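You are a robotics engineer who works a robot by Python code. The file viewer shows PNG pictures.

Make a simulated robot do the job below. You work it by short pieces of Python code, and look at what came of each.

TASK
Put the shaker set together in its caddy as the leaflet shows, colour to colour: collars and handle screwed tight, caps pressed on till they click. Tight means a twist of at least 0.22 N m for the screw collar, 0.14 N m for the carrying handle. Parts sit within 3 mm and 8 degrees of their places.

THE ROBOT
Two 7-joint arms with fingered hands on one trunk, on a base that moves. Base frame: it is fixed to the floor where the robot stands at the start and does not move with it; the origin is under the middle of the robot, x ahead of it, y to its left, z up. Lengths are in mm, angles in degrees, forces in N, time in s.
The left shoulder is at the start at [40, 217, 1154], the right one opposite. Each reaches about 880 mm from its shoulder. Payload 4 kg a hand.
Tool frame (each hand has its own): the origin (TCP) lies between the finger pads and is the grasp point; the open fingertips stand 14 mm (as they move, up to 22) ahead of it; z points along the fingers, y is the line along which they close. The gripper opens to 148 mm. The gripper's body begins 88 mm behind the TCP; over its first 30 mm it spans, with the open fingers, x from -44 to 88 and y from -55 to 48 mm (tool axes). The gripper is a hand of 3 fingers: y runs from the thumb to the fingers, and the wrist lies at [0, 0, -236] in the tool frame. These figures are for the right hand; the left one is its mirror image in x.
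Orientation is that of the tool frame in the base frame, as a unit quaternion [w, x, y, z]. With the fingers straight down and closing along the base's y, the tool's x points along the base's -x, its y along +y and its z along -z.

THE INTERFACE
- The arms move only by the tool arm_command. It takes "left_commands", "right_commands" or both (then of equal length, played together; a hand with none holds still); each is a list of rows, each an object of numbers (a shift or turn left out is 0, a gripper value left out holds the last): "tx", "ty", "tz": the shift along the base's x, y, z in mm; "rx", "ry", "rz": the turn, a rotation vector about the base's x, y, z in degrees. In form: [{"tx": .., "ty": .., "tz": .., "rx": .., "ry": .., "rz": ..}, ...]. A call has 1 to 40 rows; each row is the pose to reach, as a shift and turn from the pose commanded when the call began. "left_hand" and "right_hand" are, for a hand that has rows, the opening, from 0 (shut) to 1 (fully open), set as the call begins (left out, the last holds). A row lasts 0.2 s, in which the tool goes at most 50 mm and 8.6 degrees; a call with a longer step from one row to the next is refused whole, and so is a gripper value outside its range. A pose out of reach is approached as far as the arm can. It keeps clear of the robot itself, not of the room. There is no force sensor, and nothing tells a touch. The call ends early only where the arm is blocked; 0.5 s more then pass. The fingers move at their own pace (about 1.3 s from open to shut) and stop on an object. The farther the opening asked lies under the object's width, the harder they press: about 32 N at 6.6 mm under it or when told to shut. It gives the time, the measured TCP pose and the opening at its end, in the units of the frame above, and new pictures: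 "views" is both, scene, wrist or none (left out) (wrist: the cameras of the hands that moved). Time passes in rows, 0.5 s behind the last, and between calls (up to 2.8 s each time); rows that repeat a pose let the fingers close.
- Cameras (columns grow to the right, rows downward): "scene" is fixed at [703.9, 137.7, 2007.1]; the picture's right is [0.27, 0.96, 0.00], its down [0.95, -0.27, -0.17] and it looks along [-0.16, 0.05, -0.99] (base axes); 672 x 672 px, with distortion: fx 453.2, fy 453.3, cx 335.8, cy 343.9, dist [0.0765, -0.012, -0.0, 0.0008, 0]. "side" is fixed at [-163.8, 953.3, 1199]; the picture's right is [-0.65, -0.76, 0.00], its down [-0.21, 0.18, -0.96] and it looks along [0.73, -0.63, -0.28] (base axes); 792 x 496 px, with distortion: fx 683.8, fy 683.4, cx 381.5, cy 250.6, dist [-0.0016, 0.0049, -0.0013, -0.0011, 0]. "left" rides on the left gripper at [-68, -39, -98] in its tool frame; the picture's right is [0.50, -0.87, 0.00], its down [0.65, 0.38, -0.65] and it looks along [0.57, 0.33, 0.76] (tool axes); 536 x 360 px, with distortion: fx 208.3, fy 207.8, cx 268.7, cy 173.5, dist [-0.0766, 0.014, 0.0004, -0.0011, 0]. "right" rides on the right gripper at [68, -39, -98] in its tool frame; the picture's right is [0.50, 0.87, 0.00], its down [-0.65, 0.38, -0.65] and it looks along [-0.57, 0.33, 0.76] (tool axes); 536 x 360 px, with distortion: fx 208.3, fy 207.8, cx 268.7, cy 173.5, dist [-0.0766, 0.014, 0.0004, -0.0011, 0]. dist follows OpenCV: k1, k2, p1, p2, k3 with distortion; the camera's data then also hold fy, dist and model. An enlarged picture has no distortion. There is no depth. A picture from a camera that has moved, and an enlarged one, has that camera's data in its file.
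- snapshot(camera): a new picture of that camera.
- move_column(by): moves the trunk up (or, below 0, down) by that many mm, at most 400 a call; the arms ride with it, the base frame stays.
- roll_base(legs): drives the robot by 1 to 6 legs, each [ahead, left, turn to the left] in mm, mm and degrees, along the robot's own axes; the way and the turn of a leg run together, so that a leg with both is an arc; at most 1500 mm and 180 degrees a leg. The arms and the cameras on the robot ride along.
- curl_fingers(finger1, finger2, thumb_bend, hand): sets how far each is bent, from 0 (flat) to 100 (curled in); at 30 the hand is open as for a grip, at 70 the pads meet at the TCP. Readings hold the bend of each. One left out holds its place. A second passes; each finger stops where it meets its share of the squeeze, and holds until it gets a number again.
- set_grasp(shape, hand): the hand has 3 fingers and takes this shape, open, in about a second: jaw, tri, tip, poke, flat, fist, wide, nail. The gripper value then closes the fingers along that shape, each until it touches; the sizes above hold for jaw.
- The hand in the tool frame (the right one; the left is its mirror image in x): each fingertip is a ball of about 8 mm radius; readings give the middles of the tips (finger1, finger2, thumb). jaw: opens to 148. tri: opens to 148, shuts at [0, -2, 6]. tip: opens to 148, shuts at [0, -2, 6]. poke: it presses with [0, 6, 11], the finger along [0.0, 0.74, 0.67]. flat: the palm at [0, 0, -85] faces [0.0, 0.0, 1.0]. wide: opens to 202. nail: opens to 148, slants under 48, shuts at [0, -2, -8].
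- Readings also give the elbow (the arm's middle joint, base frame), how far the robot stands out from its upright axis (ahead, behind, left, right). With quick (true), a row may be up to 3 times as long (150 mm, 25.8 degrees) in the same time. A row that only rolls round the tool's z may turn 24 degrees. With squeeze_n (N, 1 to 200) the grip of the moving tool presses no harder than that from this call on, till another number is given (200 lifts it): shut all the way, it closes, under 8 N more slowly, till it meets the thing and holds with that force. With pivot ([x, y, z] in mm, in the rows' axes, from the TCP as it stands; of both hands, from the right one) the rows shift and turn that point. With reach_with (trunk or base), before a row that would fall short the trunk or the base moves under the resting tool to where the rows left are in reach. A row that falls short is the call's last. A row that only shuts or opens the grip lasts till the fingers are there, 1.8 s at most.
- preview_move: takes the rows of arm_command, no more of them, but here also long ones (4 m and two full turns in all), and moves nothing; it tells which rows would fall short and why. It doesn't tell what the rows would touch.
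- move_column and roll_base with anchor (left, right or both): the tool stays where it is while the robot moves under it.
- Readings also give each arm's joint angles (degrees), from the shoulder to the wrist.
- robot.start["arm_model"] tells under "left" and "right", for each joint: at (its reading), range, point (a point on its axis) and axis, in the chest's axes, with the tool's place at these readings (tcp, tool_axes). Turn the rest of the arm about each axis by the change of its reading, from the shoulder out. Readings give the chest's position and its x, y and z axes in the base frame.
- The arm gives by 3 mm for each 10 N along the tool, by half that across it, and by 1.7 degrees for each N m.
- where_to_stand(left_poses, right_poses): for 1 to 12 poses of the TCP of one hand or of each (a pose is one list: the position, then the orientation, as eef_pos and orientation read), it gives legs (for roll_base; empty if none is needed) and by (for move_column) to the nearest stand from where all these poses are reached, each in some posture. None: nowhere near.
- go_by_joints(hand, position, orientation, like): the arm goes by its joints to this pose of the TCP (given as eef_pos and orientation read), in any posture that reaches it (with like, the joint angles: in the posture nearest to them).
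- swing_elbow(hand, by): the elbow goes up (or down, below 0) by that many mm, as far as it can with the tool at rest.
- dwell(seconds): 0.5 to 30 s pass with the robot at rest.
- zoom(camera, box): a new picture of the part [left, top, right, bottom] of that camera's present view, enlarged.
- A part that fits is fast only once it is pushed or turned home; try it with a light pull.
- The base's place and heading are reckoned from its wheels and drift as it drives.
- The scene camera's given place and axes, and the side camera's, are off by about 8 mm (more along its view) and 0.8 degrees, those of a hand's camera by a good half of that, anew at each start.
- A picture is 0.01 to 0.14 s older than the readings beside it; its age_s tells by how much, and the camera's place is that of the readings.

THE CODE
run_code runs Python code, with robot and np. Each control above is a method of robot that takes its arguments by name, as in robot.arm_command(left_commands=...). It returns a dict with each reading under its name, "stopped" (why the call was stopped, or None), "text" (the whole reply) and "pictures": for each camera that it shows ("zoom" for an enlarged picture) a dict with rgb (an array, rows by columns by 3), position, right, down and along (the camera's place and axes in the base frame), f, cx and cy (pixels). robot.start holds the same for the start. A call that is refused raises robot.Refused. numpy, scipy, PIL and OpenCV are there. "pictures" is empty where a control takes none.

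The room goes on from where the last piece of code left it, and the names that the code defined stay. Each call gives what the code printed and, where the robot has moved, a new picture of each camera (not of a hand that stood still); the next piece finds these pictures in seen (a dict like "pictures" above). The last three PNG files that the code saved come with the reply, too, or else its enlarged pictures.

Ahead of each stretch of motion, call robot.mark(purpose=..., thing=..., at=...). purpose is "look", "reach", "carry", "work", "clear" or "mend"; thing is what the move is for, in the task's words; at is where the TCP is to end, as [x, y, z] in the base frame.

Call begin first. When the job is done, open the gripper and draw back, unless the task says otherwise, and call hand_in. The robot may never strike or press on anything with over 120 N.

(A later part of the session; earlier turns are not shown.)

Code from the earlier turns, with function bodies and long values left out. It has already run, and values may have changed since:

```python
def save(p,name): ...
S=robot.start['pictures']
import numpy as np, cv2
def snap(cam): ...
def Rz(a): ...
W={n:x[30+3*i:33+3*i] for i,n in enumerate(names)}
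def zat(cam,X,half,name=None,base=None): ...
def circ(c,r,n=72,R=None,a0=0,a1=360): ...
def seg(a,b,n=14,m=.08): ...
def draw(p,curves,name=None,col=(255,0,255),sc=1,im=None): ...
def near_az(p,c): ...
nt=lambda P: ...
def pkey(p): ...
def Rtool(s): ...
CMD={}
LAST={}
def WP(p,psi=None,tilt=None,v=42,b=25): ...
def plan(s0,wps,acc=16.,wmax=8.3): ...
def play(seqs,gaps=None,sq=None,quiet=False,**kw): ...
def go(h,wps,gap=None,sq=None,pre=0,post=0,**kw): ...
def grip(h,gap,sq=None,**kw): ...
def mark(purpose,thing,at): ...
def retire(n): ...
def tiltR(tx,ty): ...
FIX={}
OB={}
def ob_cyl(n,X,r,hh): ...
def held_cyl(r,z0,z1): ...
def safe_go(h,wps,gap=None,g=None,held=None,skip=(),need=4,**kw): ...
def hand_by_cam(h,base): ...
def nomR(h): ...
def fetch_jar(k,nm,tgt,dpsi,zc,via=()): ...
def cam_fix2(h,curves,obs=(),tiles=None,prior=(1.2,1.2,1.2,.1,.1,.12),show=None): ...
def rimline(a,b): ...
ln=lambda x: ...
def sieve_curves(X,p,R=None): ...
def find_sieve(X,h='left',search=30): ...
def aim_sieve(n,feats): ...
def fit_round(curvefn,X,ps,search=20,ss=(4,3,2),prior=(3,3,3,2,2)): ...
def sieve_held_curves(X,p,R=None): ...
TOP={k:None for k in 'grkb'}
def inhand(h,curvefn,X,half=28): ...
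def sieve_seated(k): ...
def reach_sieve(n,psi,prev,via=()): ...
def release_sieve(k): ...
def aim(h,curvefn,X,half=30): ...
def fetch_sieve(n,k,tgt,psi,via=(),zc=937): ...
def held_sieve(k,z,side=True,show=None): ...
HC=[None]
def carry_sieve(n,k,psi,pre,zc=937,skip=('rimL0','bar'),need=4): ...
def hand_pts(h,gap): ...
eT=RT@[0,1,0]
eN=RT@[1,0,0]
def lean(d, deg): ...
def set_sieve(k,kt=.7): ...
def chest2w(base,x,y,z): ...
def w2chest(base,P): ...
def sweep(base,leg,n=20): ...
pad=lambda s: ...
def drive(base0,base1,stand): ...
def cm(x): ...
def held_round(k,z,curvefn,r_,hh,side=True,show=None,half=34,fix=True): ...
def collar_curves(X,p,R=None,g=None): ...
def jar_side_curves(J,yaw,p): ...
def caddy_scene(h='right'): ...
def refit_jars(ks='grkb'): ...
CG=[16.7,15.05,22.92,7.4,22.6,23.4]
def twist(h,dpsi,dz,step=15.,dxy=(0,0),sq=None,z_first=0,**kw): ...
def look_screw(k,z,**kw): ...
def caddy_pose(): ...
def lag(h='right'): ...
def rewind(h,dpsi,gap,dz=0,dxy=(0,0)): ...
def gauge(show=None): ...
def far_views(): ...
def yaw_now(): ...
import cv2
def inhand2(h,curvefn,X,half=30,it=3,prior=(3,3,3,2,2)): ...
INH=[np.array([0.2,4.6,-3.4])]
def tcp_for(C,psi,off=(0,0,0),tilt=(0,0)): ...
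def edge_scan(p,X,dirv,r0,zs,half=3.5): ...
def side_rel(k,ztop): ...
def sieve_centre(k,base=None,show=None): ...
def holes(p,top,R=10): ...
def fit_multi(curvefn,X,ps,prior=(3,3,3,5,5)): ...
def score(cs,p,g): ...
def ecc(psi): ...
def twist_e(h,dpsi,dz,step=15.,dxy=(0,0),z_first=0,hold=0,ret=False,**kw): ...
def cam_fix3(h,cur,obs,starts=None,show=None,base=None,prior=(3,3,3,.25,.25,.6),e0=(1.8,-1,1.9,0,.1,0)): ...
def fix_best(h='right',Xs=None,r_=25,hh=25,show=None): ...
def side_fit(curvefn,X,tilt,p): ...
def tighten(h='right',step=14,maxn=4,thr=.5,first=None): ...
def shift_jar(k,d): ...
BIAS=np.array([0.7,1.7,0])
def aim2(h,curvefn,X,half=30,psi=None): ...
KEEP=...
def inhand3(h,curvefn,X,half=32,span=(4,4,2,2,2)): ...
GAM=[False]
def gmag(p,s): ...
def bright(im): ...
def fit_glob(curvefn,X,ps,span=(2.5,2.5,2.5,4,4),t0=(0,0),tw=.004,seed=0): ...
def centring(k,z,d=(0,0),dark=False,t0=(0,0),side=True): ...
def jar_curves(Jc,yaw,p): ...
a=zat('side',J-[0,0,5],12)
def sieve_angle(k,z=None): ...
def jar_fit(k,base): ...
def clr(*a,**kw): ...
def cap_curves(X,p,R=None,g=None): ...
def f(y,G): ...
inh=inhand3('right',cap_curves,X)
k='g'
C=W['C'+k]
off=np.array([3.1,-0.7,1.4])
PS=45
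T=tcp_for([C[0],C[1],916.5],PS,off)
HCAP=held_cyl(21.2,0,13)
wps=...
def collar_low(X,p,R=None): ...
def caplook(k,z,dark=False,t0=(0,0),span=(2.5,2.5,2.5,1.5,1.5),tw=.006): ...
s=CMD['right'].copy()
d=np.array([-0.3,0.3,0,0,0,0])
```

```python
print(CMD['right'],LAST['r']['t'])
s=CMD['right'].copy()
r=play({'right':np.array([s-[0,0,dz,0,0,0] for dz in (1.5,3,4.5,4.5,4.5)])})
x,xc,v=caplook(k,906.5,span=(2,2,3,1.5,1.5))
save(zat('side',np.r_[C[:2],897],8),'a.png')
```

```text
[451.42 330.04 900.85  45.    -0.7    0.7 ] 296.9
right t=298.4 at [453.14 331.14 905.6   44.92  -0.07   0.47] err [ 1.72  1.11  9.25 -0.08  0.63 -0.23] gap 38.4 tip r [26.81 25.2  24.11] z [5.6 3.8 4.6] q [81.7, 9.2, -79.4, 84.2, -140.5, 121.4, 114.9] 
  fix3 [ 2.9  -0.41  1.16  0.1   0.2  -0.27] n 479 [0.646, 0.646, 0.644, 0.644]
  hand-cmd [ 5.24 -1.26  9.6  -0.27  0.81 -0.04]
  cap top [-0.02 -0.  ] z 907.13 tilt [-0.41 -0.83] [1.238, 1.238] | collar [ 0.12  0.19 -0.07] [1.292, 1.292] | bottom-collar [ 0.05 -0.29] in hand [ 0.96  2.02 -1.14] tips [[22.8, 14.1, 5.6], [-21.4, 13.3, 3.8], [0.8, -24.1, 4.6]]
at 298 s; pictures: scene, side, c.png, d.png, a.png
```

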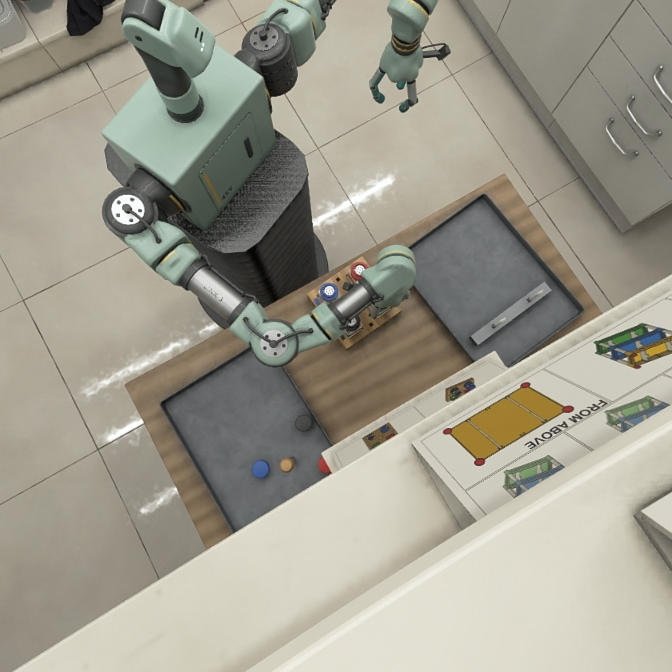

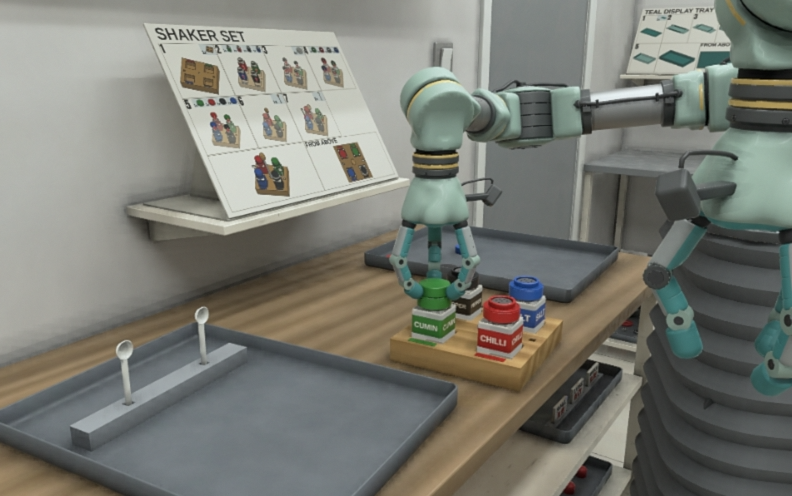

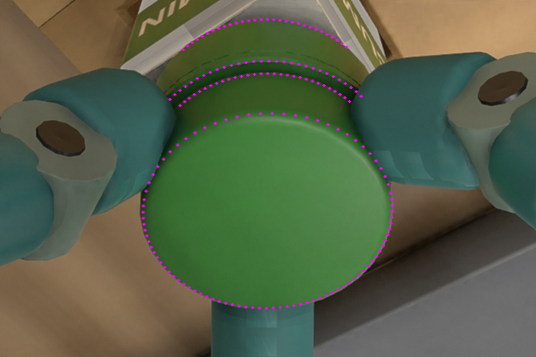

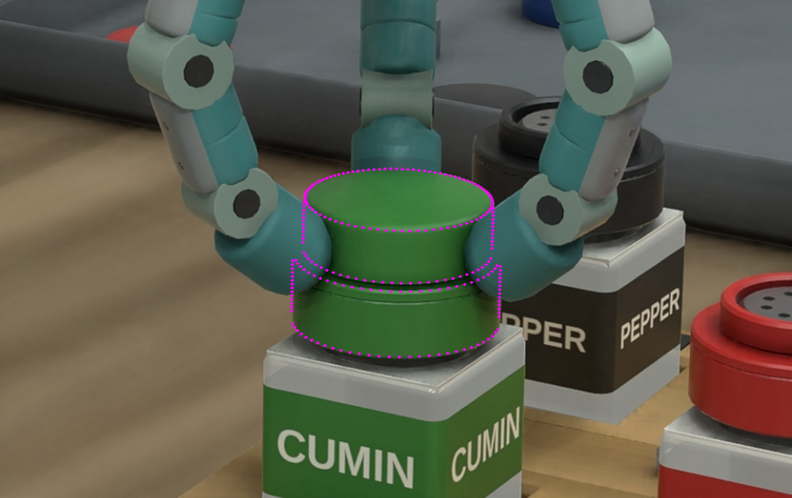

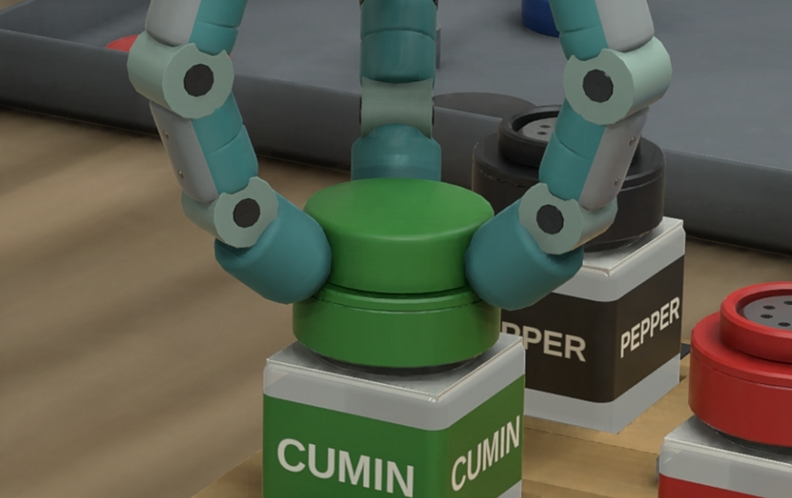

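```python
s=CMD['right'].copy()
def zrows(zs,s=None):
    s=CMD['right'].copy() if s is None else s
    o=np.tile(s,(len(zs),1)); o[:,2]=zs; return o
r=play({'right':zrows([900,904,907,908.8,908.8,908.8])})
def pull_look(k,z,dark=False):
    C=W['C'+k]; S['side']=snap('side'); p=zat('side',np.r_[C[:2],895],20); GAM[0]=dark
    Xc,e,im1=side_fit(cap_curves,np.r_[C[:2],z],(0,0),p); Xl,e,im=side_fit(collar_low,np.r_[C[:2],z-7.5],(0,0),p); GAM[0]=False
    print('  cap z',round(Xc[2],2),'collar z',round(Xl[2],2),'diff',round(Xc[2]-Xl[2],2)); im=draw(p,cap_curves(Xc,p)+collar_low(Xl,p)); save(bright(im) if dark else im,'d.png'); save(bright(p) if dark else p,'a.png'); return Xc[2],Xl[2]
pull_look(k,910)
```

```text
right t=299.7 at [452.83 329.95 908.    44.92  -0.52   0.66] err [ 1.41 -0.09 -0.8  -0.08  0.18 -0.04] gap 37.8 tip r [26.81 25.3  23.1 ] z [5.6 5.  5.5] q [82.4, 9.3, -79.5, 84.6, -140.0, 122.0, 114.9] 
  cap z 910.6 collar z 900.0 diff 10.59
at 300 s; pictures: scene, right, side, d.png, a.png
```

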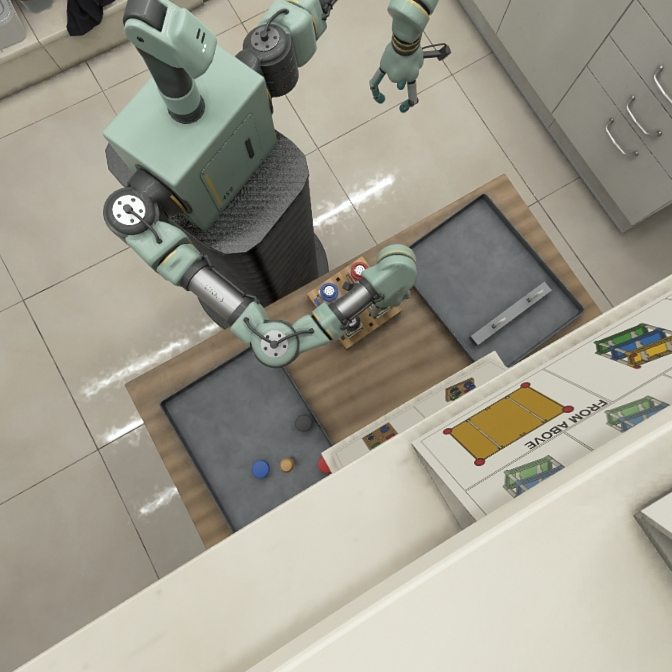

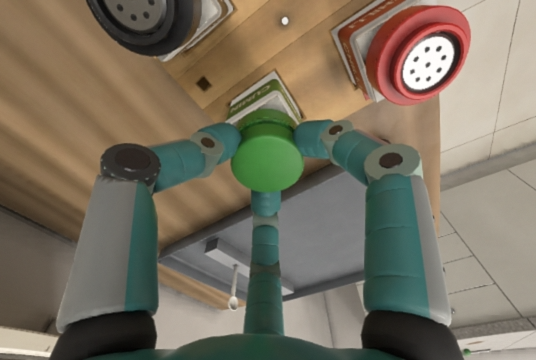

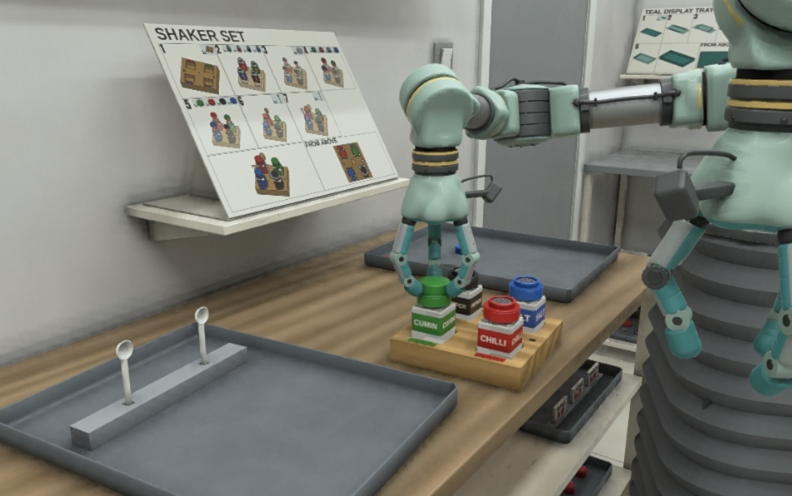

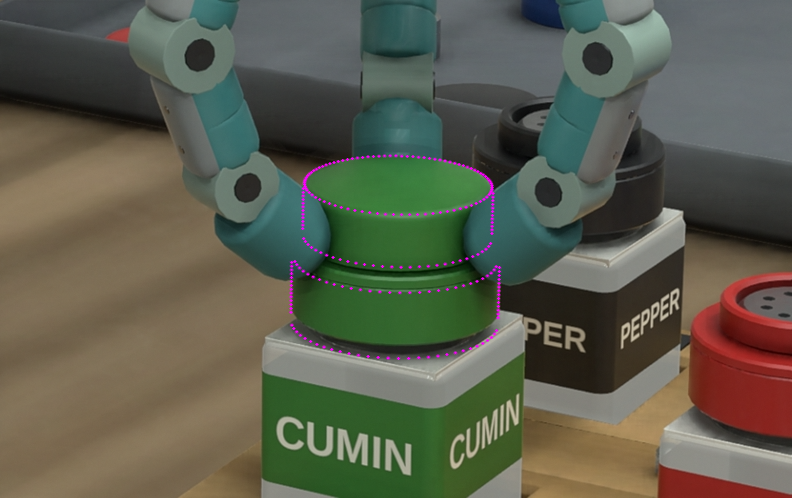

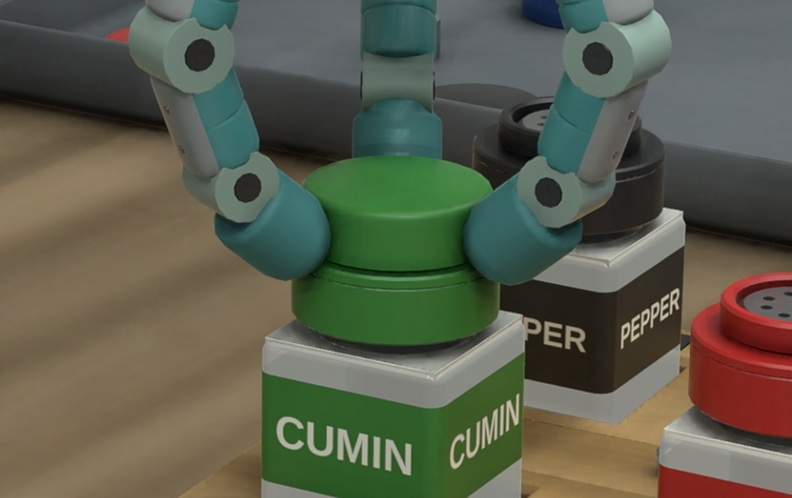

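```python
r=play({'right':zrows([906.5,904.9,904.9])})
r=grip('right',50)
s=CMD['right'].copy(); ctr=np.array([C[0]-3.3,C[1]+0.7])
Sq=np.array([[s[0],s[1],912,45,-.35,.35],[ctr[0],ctr[1],921,45,0,0],[ctr[0],ctr[1],925,45,0,0]])
r=play({'right':Sq})
S['side']=snap('side'); p=zat('side',np.r_[C[:2],895],20); Xc,e,im=side_fit(cap_curves,np.r_[C[:2],907.2],(0,0),p); print('cap z free',Xc[2]); save(p,'a.png')
r=grip('right',0,20)
r=play({'right':zrows([921,917,913,909,906.5,906.5,906.5])})
S['side']=snap('side'); p=zat('side',np.r_[C[:2],895],20); Xc,e,im=side_fit(cap_curves,np.r_[C[:2],906.8],(0,0),p); print('cap z pressed',Xc[2]); save(p,'b.png'); save(im,'d.png'); print(r['right_fingertips'])
```

```text
right t=300.5 at [454.52 328.83 905.6   44.92  -0.52   0.66] err [ 3.1  -1.2   0.7  -0.08  0.18 -0.04] gap 37.8 tip r [26.81 25.3  23.1 ] z [5.6 5.  5.5] q [82.0, 9.4, -79.6, 84.6, -140.2, 121.6, 115.0] 
right t=301.8 at [453.82 328.24 904.8   44.81  -0.52   0.66] err [ 2.4  -1.8  -0.1  -0.19  0.18 -0.04] gap 48.5 tip r [32.38 32.48 32.8 ] z [6.1 6.  6.4] q [81.9, 9.3, -79.6, 84.3, -140.1, 121.6, 114.9] 
right t=302.8 at [452.24 331.75 925.9   45.28   0.06   0.15] err [2.64 0.8  0.9  0.28 0.06 0.15] gap 47.9 tip r [32.38 32.48 32.8 ] z [6.1 6.  6.4] q [84.1, 9.3, -79.2, 85.3, -139.4, 122.8, 114.9] 
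cap z free 907.2865106523037
right t=304.8 at [452.44 331.85 925.9   45.17   0.    -0.  ] err [ 2.84  0.9   0.9   0.17  0.   -0.  ] gap 0.0 tip r [7.5  8.01 6.1 ] z [7.3 5.8 5.8] q [84.1, 9.3, -79.2, 85.2, -139.4, 122.8, 114.9] 
right t=306.3 at [450.94 331.36 923.1   45.17   0.34  -0.23] err [ 1.34  0.41 16.6   0.17  0.34 -0.23] gap 0.0 tip r [6.17 7.82 4.1 ] z [6.1 4.9 6.4] q [83.7, 8.9, -79.4, 84.6, -139.7, 122.1, 114.9] 
cap z pressed 906.6652221679688
[[4.7, 4.0, 6.1], [-6.4, 4.5, 4.9], [0.2, -4.1, 6.4]]
at 308 s; pictures: scene, right, side, a.png, b.png, d.png
```

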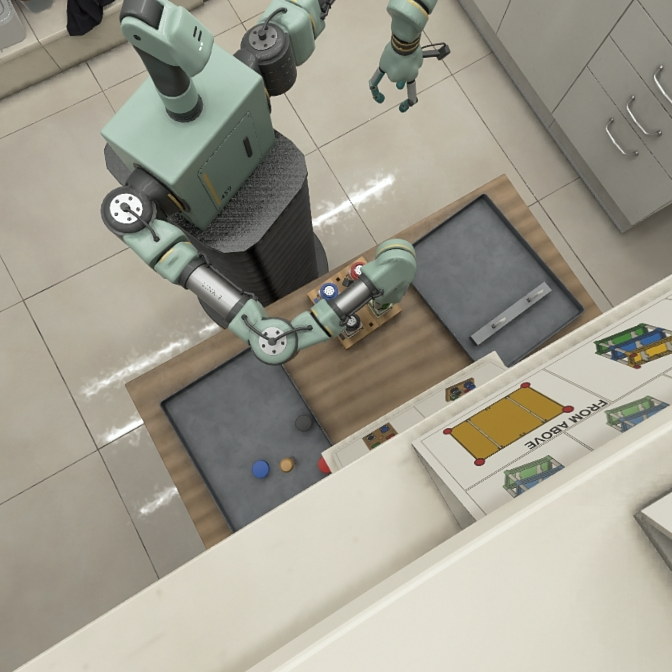

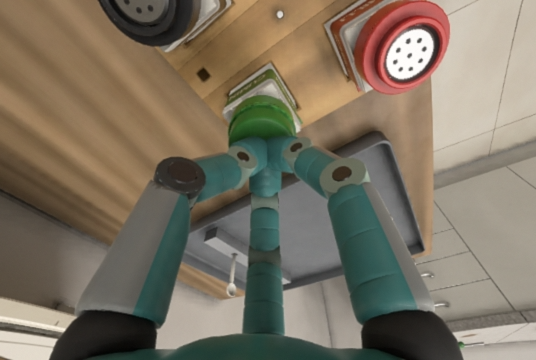

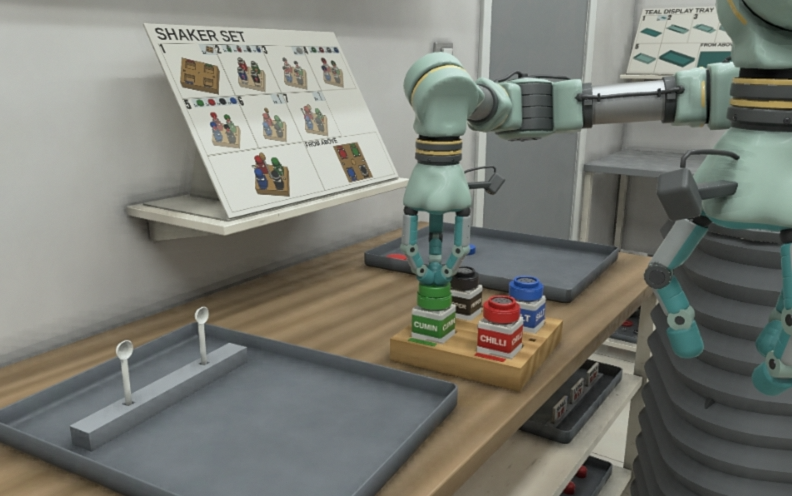

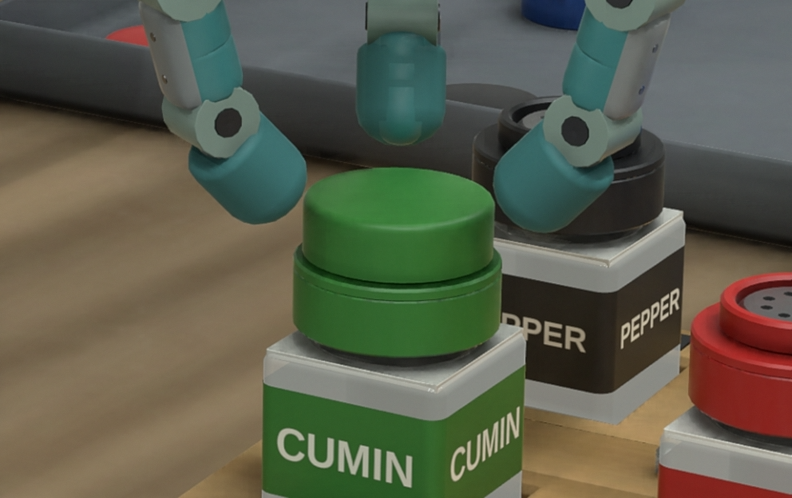

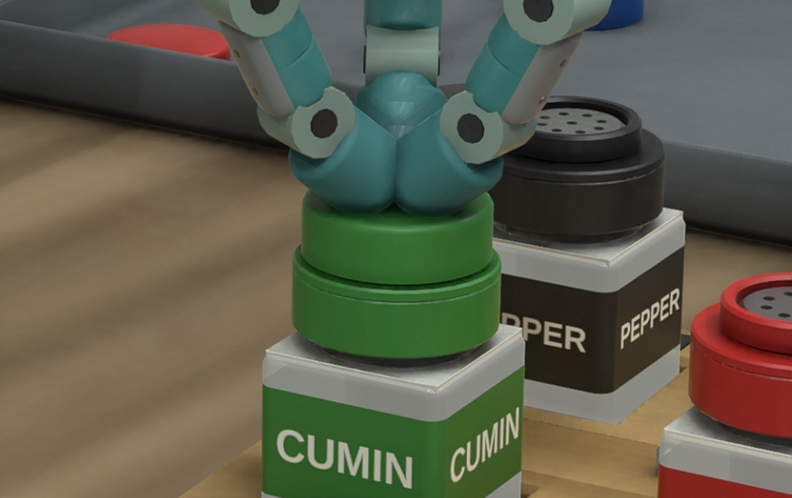

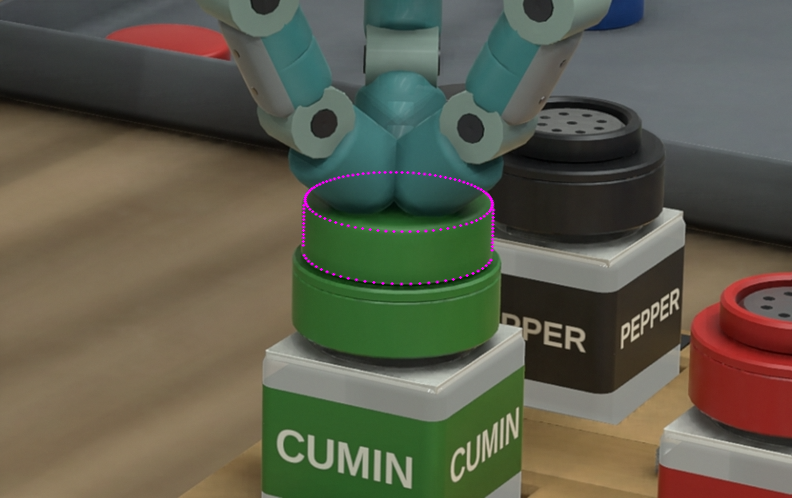

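```python
W['Pg']=np.r_[C[:2]+[0.1,0.1],907.2]; TOP['g']='cap'; ob_cyl('topg',W['Pg'],23.4,29.4)
def wn(n,t,z): return np.r_[(n*eN+t*eT)[:2],z]
for n_ in('pk','pr','pb','knob'): print(n_,nt(W[n_]))
f=OB['rimR0']; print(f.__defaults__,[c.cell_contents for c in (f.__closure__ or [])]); f=OB['rimR1']; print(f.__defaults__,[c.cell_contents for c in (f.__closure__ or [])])
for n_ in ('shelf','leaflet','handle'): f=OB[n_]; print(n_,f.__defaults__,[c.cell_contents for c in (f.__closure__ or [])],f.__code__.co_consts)
hp=hand_pts(50); print(type(hp),len(hp))
import collections
P_,R_,N_=hp[0],hp[1],hp[2] if len(hp)>2 else None
for nme in dict.fromkeys(N_):
    m=np.array([a==nme for a in N_]); print(nme,m.sum(),P_[m].min(0).round(0),P_[m].max(0).round(0),R_[m].min(),R_[m].max())
a=zat('scene',(W['pk']+W['pr'])/2,90); save(a,'a.png')
```

```text
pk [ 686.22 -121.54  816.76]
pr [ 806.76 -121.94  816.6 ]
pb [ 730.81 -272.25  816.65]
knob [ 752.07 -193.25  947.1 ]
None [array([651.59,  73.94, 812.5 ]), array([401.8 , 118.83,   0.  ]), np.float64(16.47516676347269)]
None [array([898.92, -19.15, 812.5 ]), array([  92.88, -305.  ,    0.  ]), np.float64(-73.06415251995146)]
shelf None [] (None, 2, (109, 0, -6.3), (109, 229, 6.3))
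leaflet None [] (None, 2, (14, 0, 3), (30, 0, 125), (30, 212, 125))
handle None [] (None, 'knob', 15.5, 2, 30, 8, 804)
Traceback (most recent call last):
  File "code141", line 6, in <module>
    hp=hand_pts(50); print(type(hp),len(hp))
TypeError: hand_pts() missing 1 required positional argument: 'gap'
at 308 s; pictures: none, as the robot has not moved
```

```python
hp=hand_pts('right',50); print(type(hp),len(hp),[np.shape(a) for a in hp])
P_,R_,N_=hp[0],hp[1],hp[2]
for nme in dict.fromkeys(N_):
    m=np.array([a==nme for a in N_]); print(nme,m.sum(),P_[m].min(0).round(0),P_[m].max(0).round(0),R_[m].min(),R_[m].max())
a=zat('scene',(W['pk']+W['pr'])/2-[30,0,0],70); c0=np.array([651.59,73.94,0]); e=Rz(16.475)@[1,0,0]; nrm=Rz(16.475)@[0,1,0]
for n_ in('pk','pr'): print(n_,(c0-W[n_])@nrm)
L=lambda off,z:seg(c0-100*e+off*nrm+[0,0,z],c0+230*e+off*nrm+[0,0,z],40,0)
save(draw(a,[L(0,825),circ(W['pk'],21,30),circ(W['pr'],21,30)]),'a.png')
p=KEEP['pk2']; save(cv2.resize(draw(p,[L(0,825),L(-3,804),circ(W['pk'],21,30)]),None,fx=2,fy=2),'b.png')
p=KEEP['pr2']; save(cv2.resize(draw(p,[L(0,825),L(-3,804),circ(W['pr'],21,30)]),None,fx=2,fy=2),'c.png')
```

```text
<class 'tuple'> 3 [(437, 3), (437,), (437,)]
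f0.0 4 [29. 16. -5.] [38. 22.  6.] 9.5 9.5
f0.1 4 [ 42.  24. -34.] [47. 27. -9.] 10.5 10.5
f0.2 4 [ 35.  20. -76.] [ 49.  29. -42.] 10.5 10.5
f1.0 4 [-38.  16.  -5.] [-29.  22.   6.] 9.5 9.5
f1.1 4 [-47.  24. -34.] [-42.  27.  -9.] 10.5 10.5
f1.2 4 [-49.  20. -76.] [-35.  29. -42.] 10.5 10.5
f2.0 4 [ -0. -39.  -5.] [ -0. -33.   6.] 9.5 9.5
f2.1 4 [ -0. -53. -34.] [ -0. -41.  -9.] 10.5 10.5
f2.2 4 [ -0. -57. -76.] [ -0. -41. -42.] 10.5 10.5
body-94 36 [-41. -41. -94.] [ 41.  41. -94.] 6.0 6.0
body-112 36 [ -41.  -41. -112.] [  41.   41. -112.] 6.0 6.0
body-130 36 [ -42.  -42. -130.] [  42.   42. -130.] 6.0 6.0
body-142 36 [ -27.  -27. -142.] [  27.   27. -142.] 6.0 6.0
body-150 36 [ -27.  -27. -150.] [  27.   27. -150.] 6.0 6.0
body-158 36 [ -27.  -27. -158.] [  27.   27. -158.] 6.0 6.0
body-170 36 [ -27.  -27. -170.] [  27.   27. -170.] 6.0 6.0
body-190 36 [ -32.  -32. -190.] [  32.   32. -190.] 6.0 6.0
body-215 36 [ -49.  -49. -215.] [  49.   49. -215.] 6.0 6.0
body-236 36 [ -56.  -56. -236.] [  56.   56. -236.] 6.0 6.0
body-260 36 [ -49.  -49. -260.] [  49.   49. -260.] 6.0 6.0
cam 5 [  29.  -42. -150.] [  73.  -17. -104.] 11.0 19.0
pk 33.60785583640984
pr 38.58550023169672
at 309 s; pictures: a.png, b.png, c.png
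```

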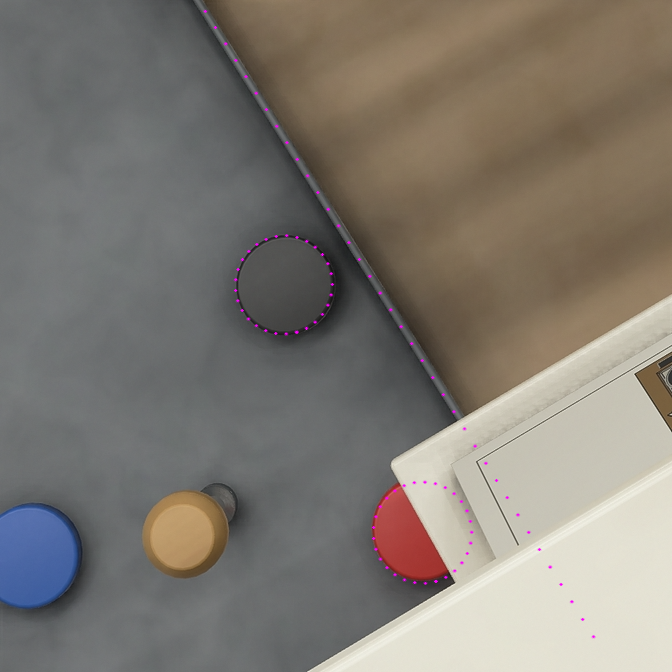

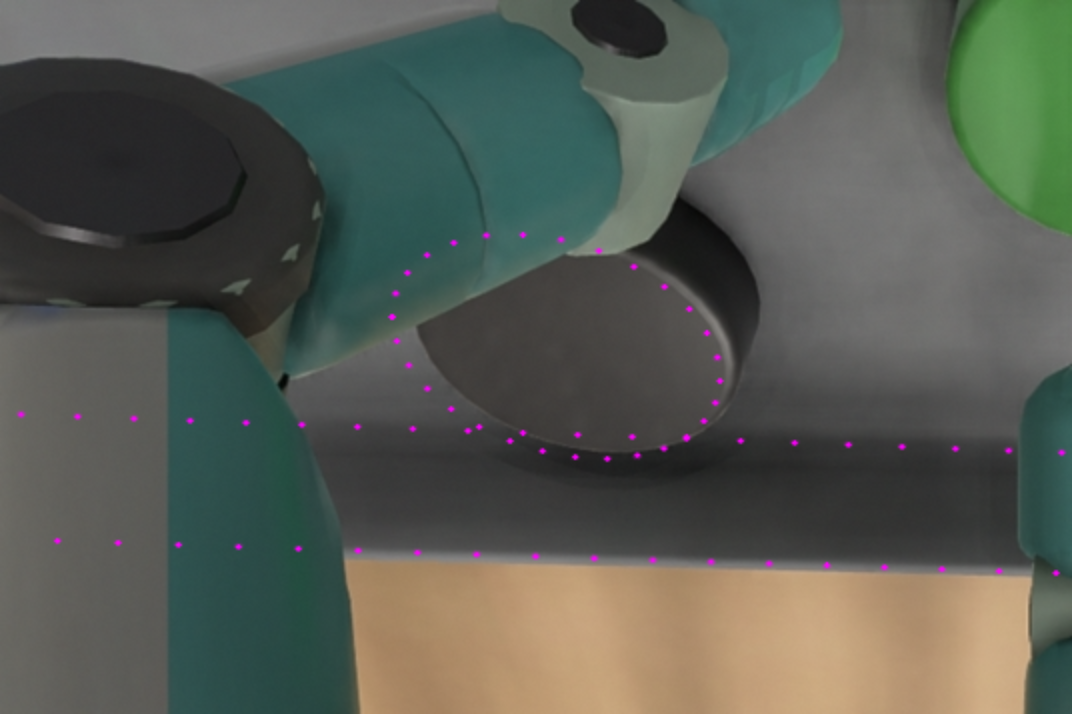

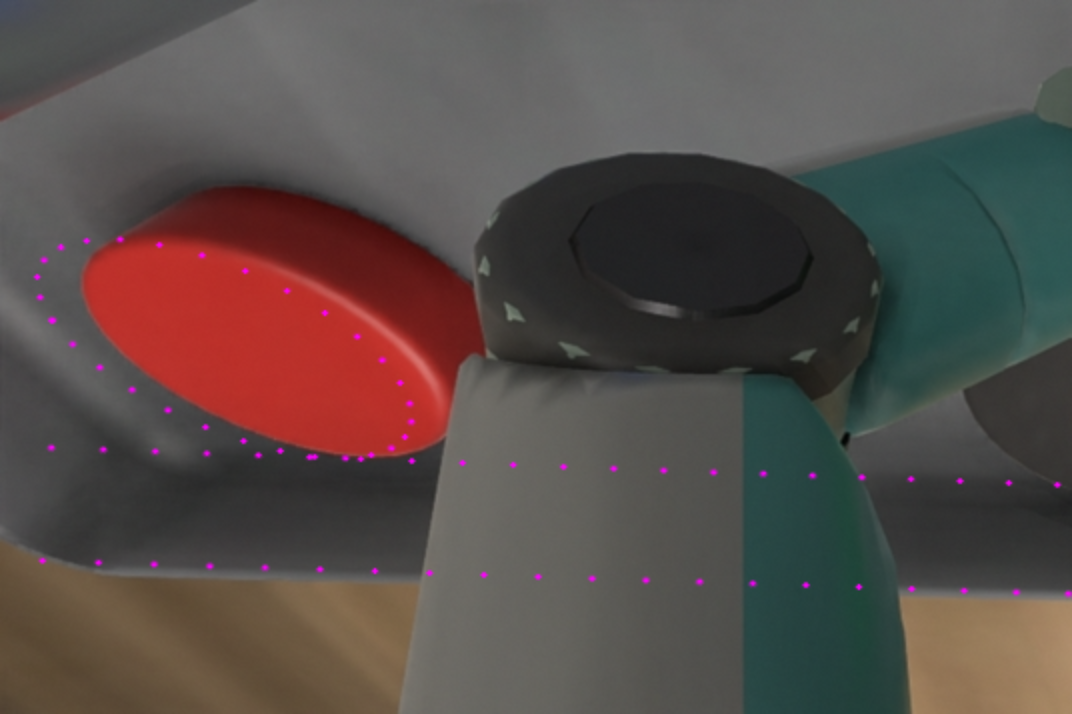

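```python
NW=Rz(16.475)@[0,1,0]; X=W['pk']; s=CMD['right']; offT=np.array([2.3,-0.8,0.3])
A=X-3.3*NW-offT
mark('reach','black cap',A+[0,0,2.5])
wps=[WP([s[0],s[1],948],psi=44,b=18),WP([590,170,945],psi=28,b=60),WP([A[0]-8,A[1]+8,895],psi=18,b=25),WP([A[0],A[1],848],psi=16.5)]
Sq=plan(s,wps); print(clr('right',Sq,49,skip=('topg','flg','jg'),show=4))
r=play({'right':Sq[:2]},quiet=True) if False else None
print(Sq[:4].round(1))
```

```text
clear [(14.4, 'rimR0', 'f1.0', (14.0)), (17.2, 'pk', 'f1.0', (14.0)), (26.8, 'topr', 'f0.1', (0.0)), (30.2, 'topk', 'f0.0', (5.0))]
[[449.6 331.  921.5  44.6   0.    0. ]
 [451.3 329.  941.1  44.    0.    0. ]
 [462.4 316.3 947.7  42.5   0.    0. ]
 [480.7 295.3 947.3  40.5   0.    0. ]]
at 309 s; pictures: none, as the robot has not moved
```

```python
mark('clear','green cap',[s[0],s[1],932])
r=play({'right':zrows([918,932])},quiet=True)
mark('reach','black cap',A+[0,0,2.5])
r=safe_go('right',wps,gap=50,skip=('topg','flg','jg'),post=2,need=10)
def capaim(X,dark=False,half=32):
    base=snap('right'); FIX.pop(pkey(base),None); pw=zat('right',X-[0,0,4],half,base=base); GAM[0]=dark
    x,e,ims=fit_glob(cap_curves,X,[pw],span=(4,4,3,.1,.1),tw=.5); GAM[0]=False; hb=hand_by_cam('right',base); d=x[:3]-hb[:3]-Rtool(hb)@BIAS
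    print('  seen',x[:3]-X,e,'cap-axis',d); save(bright(ims[0]) if dark else ims[0],'c.png'); return x,d,base,hb
x,d,base,hb=capaim(X,True)
pw=zat('right',X+15*NW,50,base=base); sh=x[:3]-X
save(cv2.resize(bright(draw(pw,[L(0,825)+sh,L(-1.8,804)+sh,circ(x[:3],21,30)])),None,fx=2,fy=2),'b.png')
S['side']=snap('side'); p=zat('side',np.r_[C[:2],895],20); Xc,e,im=side_fit(cap_curves,np.r_[C[:2],907.2],(0,0),p); print('green cap z',Xc[2]); caddy_pose()
```

```text
clear [(14.2, 'rimR0', 'f1.0', np.float64(14.0)), (17.4, 'pk', 'f1.0', np.float64(14.0)), (30.1, 'topk', 'f0.0', np.float64(5.0))]
right t=314.2 at [695.56  51.39 848.3   16.43  -0.02   0.11] err [ 1.95  2.03  0.3  -0.07 -0.02  0.11] gap 50.8 tip r [33.46 33.84 32.9 ] z [5.8 5.5 6.3] q [71.9, 52.0, -73.8, 87.1, -137.1, 111.0, 108.7] 
  seen [-1.86  3.16 -0.38] [0.747, 0.747, 0.745, 0.745] cap-axis [ -2.01   3.34 -31.36]
green cap z 907.2146789550782
  caddy moved [-0.06  0.03 -0.08] 0.25 627
at 314 s; pictures: scene, right, side, c.png, b.png
```

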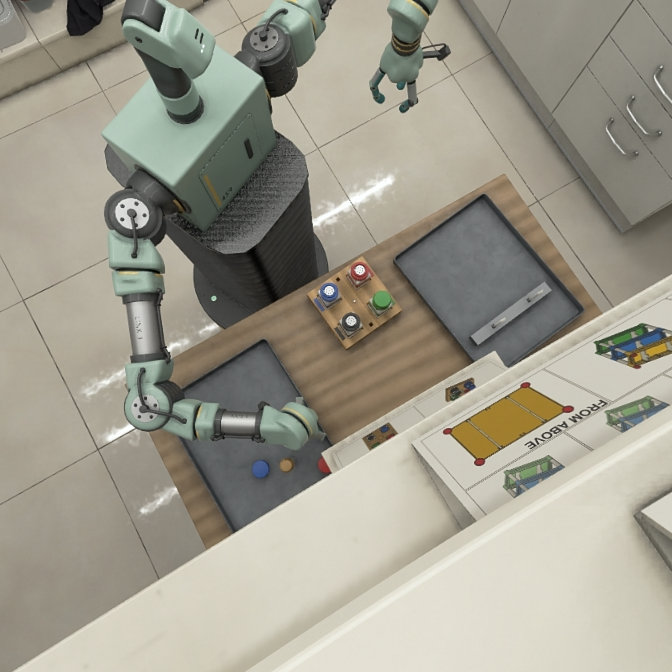

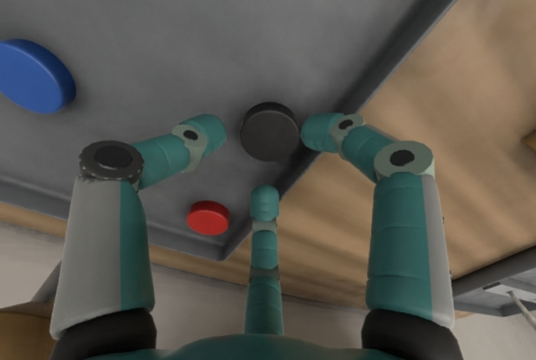

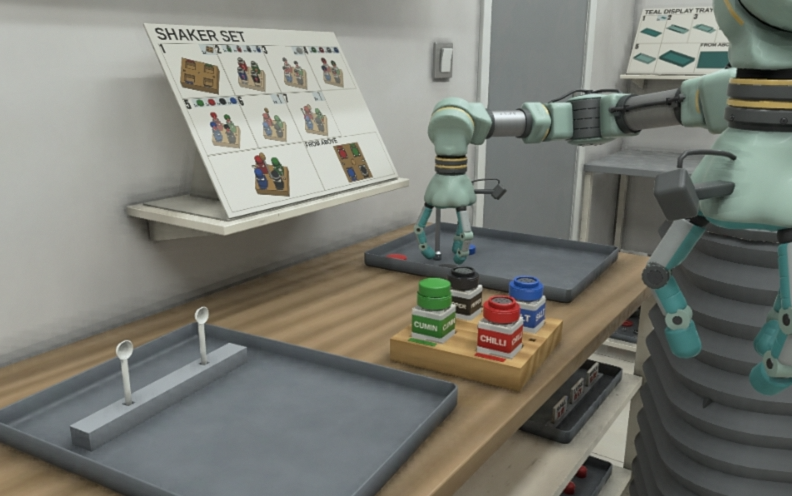

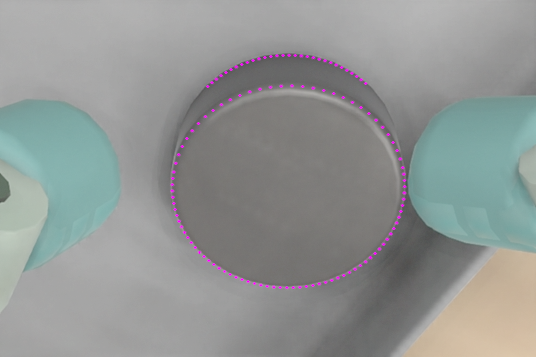

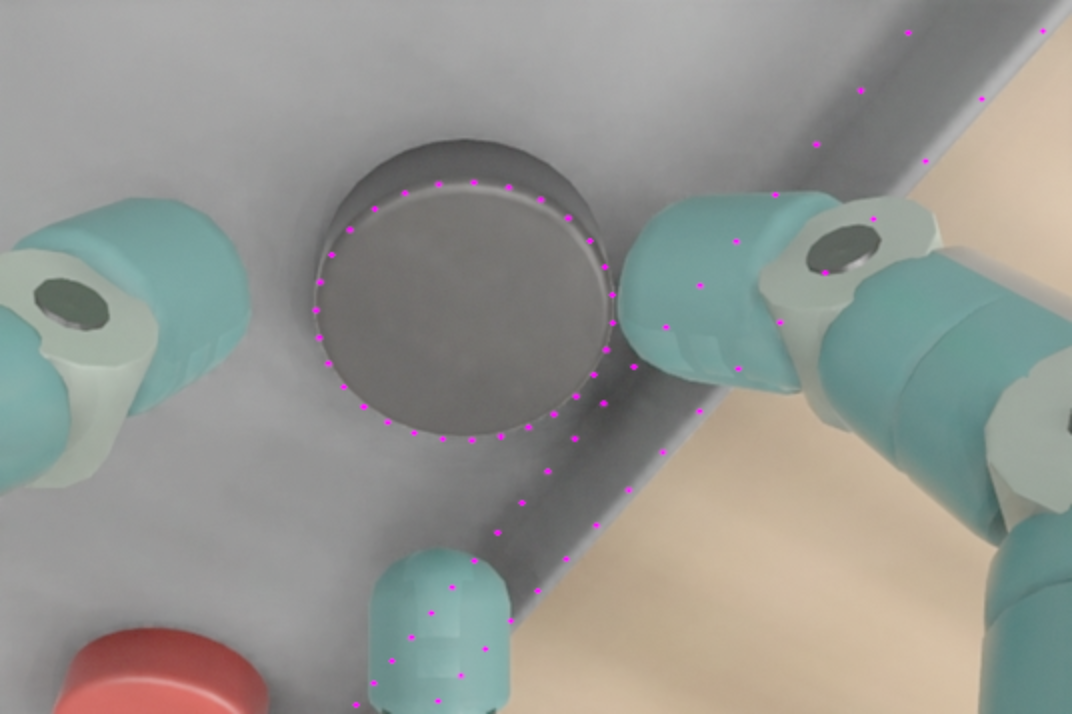

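```python
KEEP['pr3']=zat('right',W['pr'],40,base=base); KEEP['pb3']=zat('right',W['pb'],35,base=base); KEEP['pk3']=zat('right',X,35,base=base)
GAM[0]=False; xr,e,ims=fit_glob(cap_curves,W['pr'],[KEEP['pr3']],span=(6,6,.1,.1,.1),tw=.5); print('red cap seen',xr[:3]-W['pr'],e)
s=CMD['right']; al=Rz(16.475)@[1,0,0]; T=s[:3]+(d@al)*al+(d@NW-3.6)*NW+[0,0,d[2]+2.8]
r=go('right',[WP([T[0],T[1],838],b=3,v=10),WP(T,v=7)],post=1)
x,d,base,hb=capaim(X,True); print(d@NW,d@al)
```

```text
red cap seen [-7.09  1.28  2.22] [0.875, 0.875, 0.875, 0.874]
right t=315.3 at [695.64  48.79 819.9   16.43  -0.03   0.23] err [ 3.02 -0.46  0.46 -0.07 -0.03  0.23] gap 50.8 tip r [33.46 33.84 32.9 ] z [5.8 5.5 6.3] q [68.5, 51.4, -73.2, 86.0, -137.4, 107.5, 109.9] 
  seen [-2.25  1.73 -1.8 ] [0.785, 0.783, 0.779, 0.661] cap-axis [-1.48  3.47 -4.43]
3.7459558463586147 -0.4357033890813053
at 315 s; pictures: scene, right, side, c.png
```

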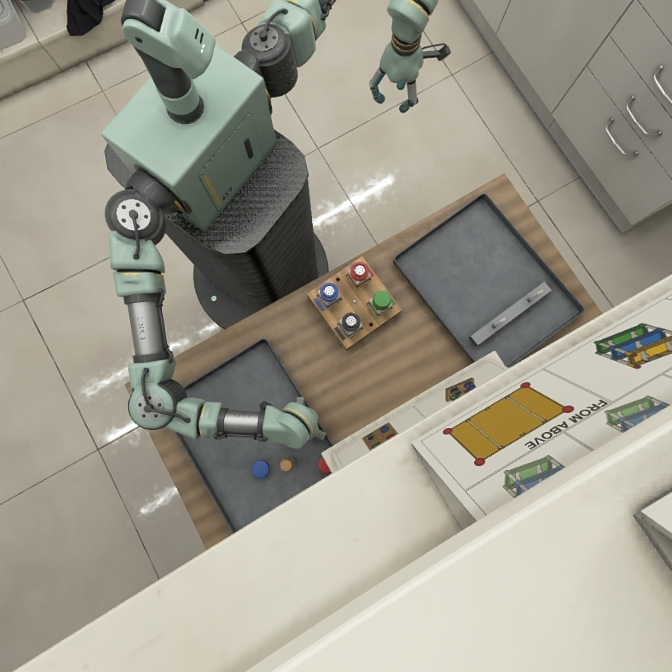

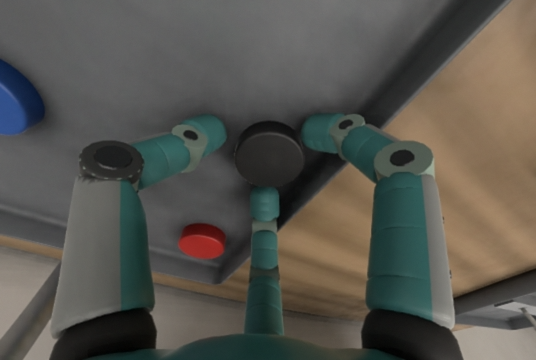

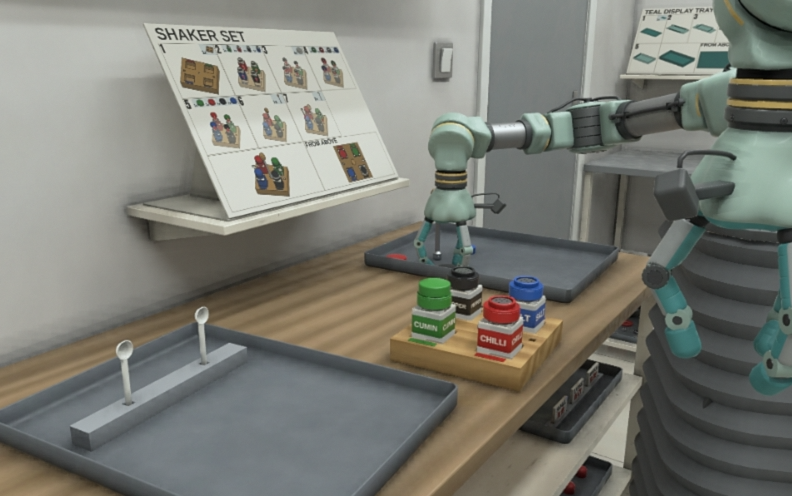

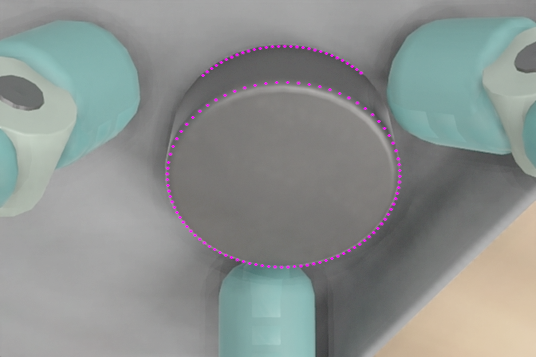

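```python
s=CMD['right'].copy()
r=play({'right':np.array([s+np.r_[1.3*NW[:2],-0.7,0,0,0]]*2)},quiet=True)
r=grip('right',0,20)
GAM[0]=True; inh=inhand3('right',cap_curves,X); GAM[0]=False
```

```text
right t=317.2 at [694.05  50.6  819.    16.43  -0.02   0.11] err [ 1.8   0.1   0.26 -0.07 -0.02  0.11] gap 38.8 tip r [27.66 26.45 24.1 ] z [5.2 5.4 5.2] q [68.4, 51.2, -73.2, 85.9, -137.5, 107.4, 110.0] 
  in hand (cam) [2.16 3.5  0.64] tilt rel [-0.21  0.26] [0.819, 0.816, 0.815, 0.815] world [693.14  53.27 818.84  -0.09   0.32]
at 317 s; pictures: scene, right, side, c.png
```

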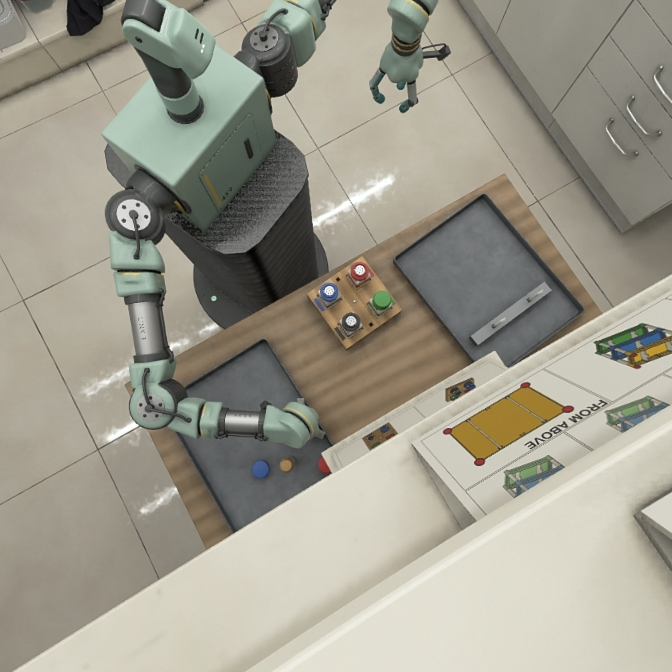

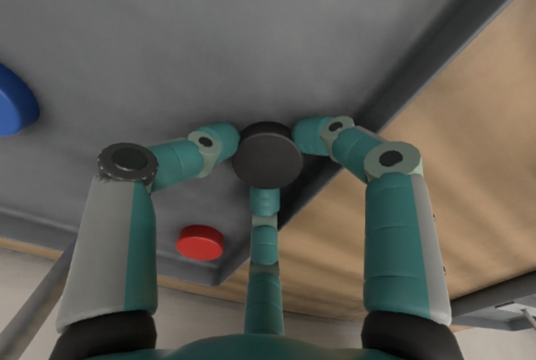

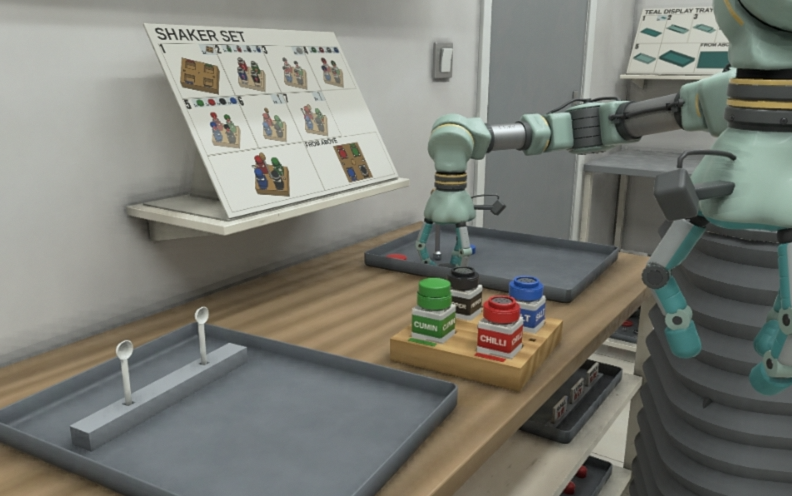

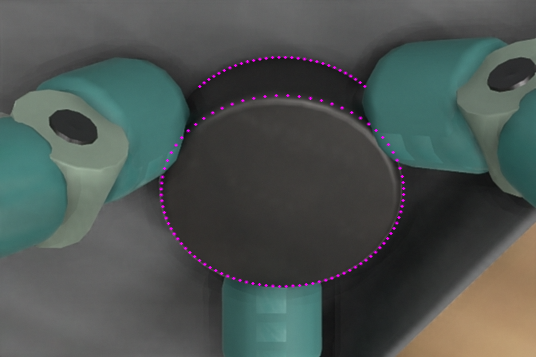

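```python
INH[0]=inh-BIAS+[-0.3,0.3,0]
retire('pk'); OB.pop('pk')
k='k'; C=W['C'+k]; off=np.array([3.1,-0.7,1.2]); PS=43
T=tcp_for([C[0],C[1],916.5],PS,off); s=CMD['right']
mark('carry','black cap',T-[0,0,10])
wps=[WP(s[:3]+np.r_[-1.5*NW[:2],16],psi=16.5,v=14,b=4),WP([s[0]-3,s[1]-3,880],psi=19,b=25),WP([600,130,938],psi=30,b=50),WP([T[0]+15,T[1]-14,944],psi=PS,b=20),WP([T[0],T[1],934],psi=PS,b=8,v=25),WP(T,psi=PS,v=14)]
print(clr('right',plan(s,wps)[1:],38,held=HCAP,skip=('topk','flk','jk'),show=4))
r=safe_go('right',wps,g=38,held=HCAP,skip=('topk','flk','jk','rimR0'),post=2,need=10)
x,xc,v=caplook(k,916.5,dark=True)
```

```text
clear [(18.0, 'rimR0', 'f1.0', (0.0)), (27.4, 'topb', 'f0.1', (12.0)), (35.5, 'topg', 'f1.1', (12.0)), (36.2, 'handle', 'body-94', (0.0))]
  clear [(27.4, 'topb', 'f0.1', np.float64(14.0)), (35.5, 'topg', 'f1.1', np.float64(14.0)), (35.6, 'handle', 'body-130', np.float64(0.0))]
right t=321.2 at [487.26 241.22 915.9   42.92   0.13   0.3 ] err [ 3.26  1.52 -0.04 -0.08  0.13  0.3 ] gap 38.8 tip r [27.66 25.39 24.1 ] z [5.2 4.4 5.2] q [81.5, 24.3, -78.2, 101.7, -138.8, 123.4, 118.1] 
  fix3 [ 3.59  0.68  2.91 -0.1   0.22 -0.04] n 899 [0.762, 0.762, 0.762, 0.762]
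  hand-cmd [5.28 0.04 1.19 0.03 0.16 0.46]
  cap top [0.57 2.43] z 915.37 tilt [ 0.36 -1.02] [1.279, 1.279] | collar [0.37 0.06 0.02] [1.336, 1.336] | bottom-collar [0.42 2.45] in hand [0.47 2.72 1.8 ] tips [[24.2, 13.4, 5.2], [-21.5, 13.5, 4.4], [0.2, -24.1, 5.2]]
at 321 s; pictures: scene, right, side, c.png, d.png
```

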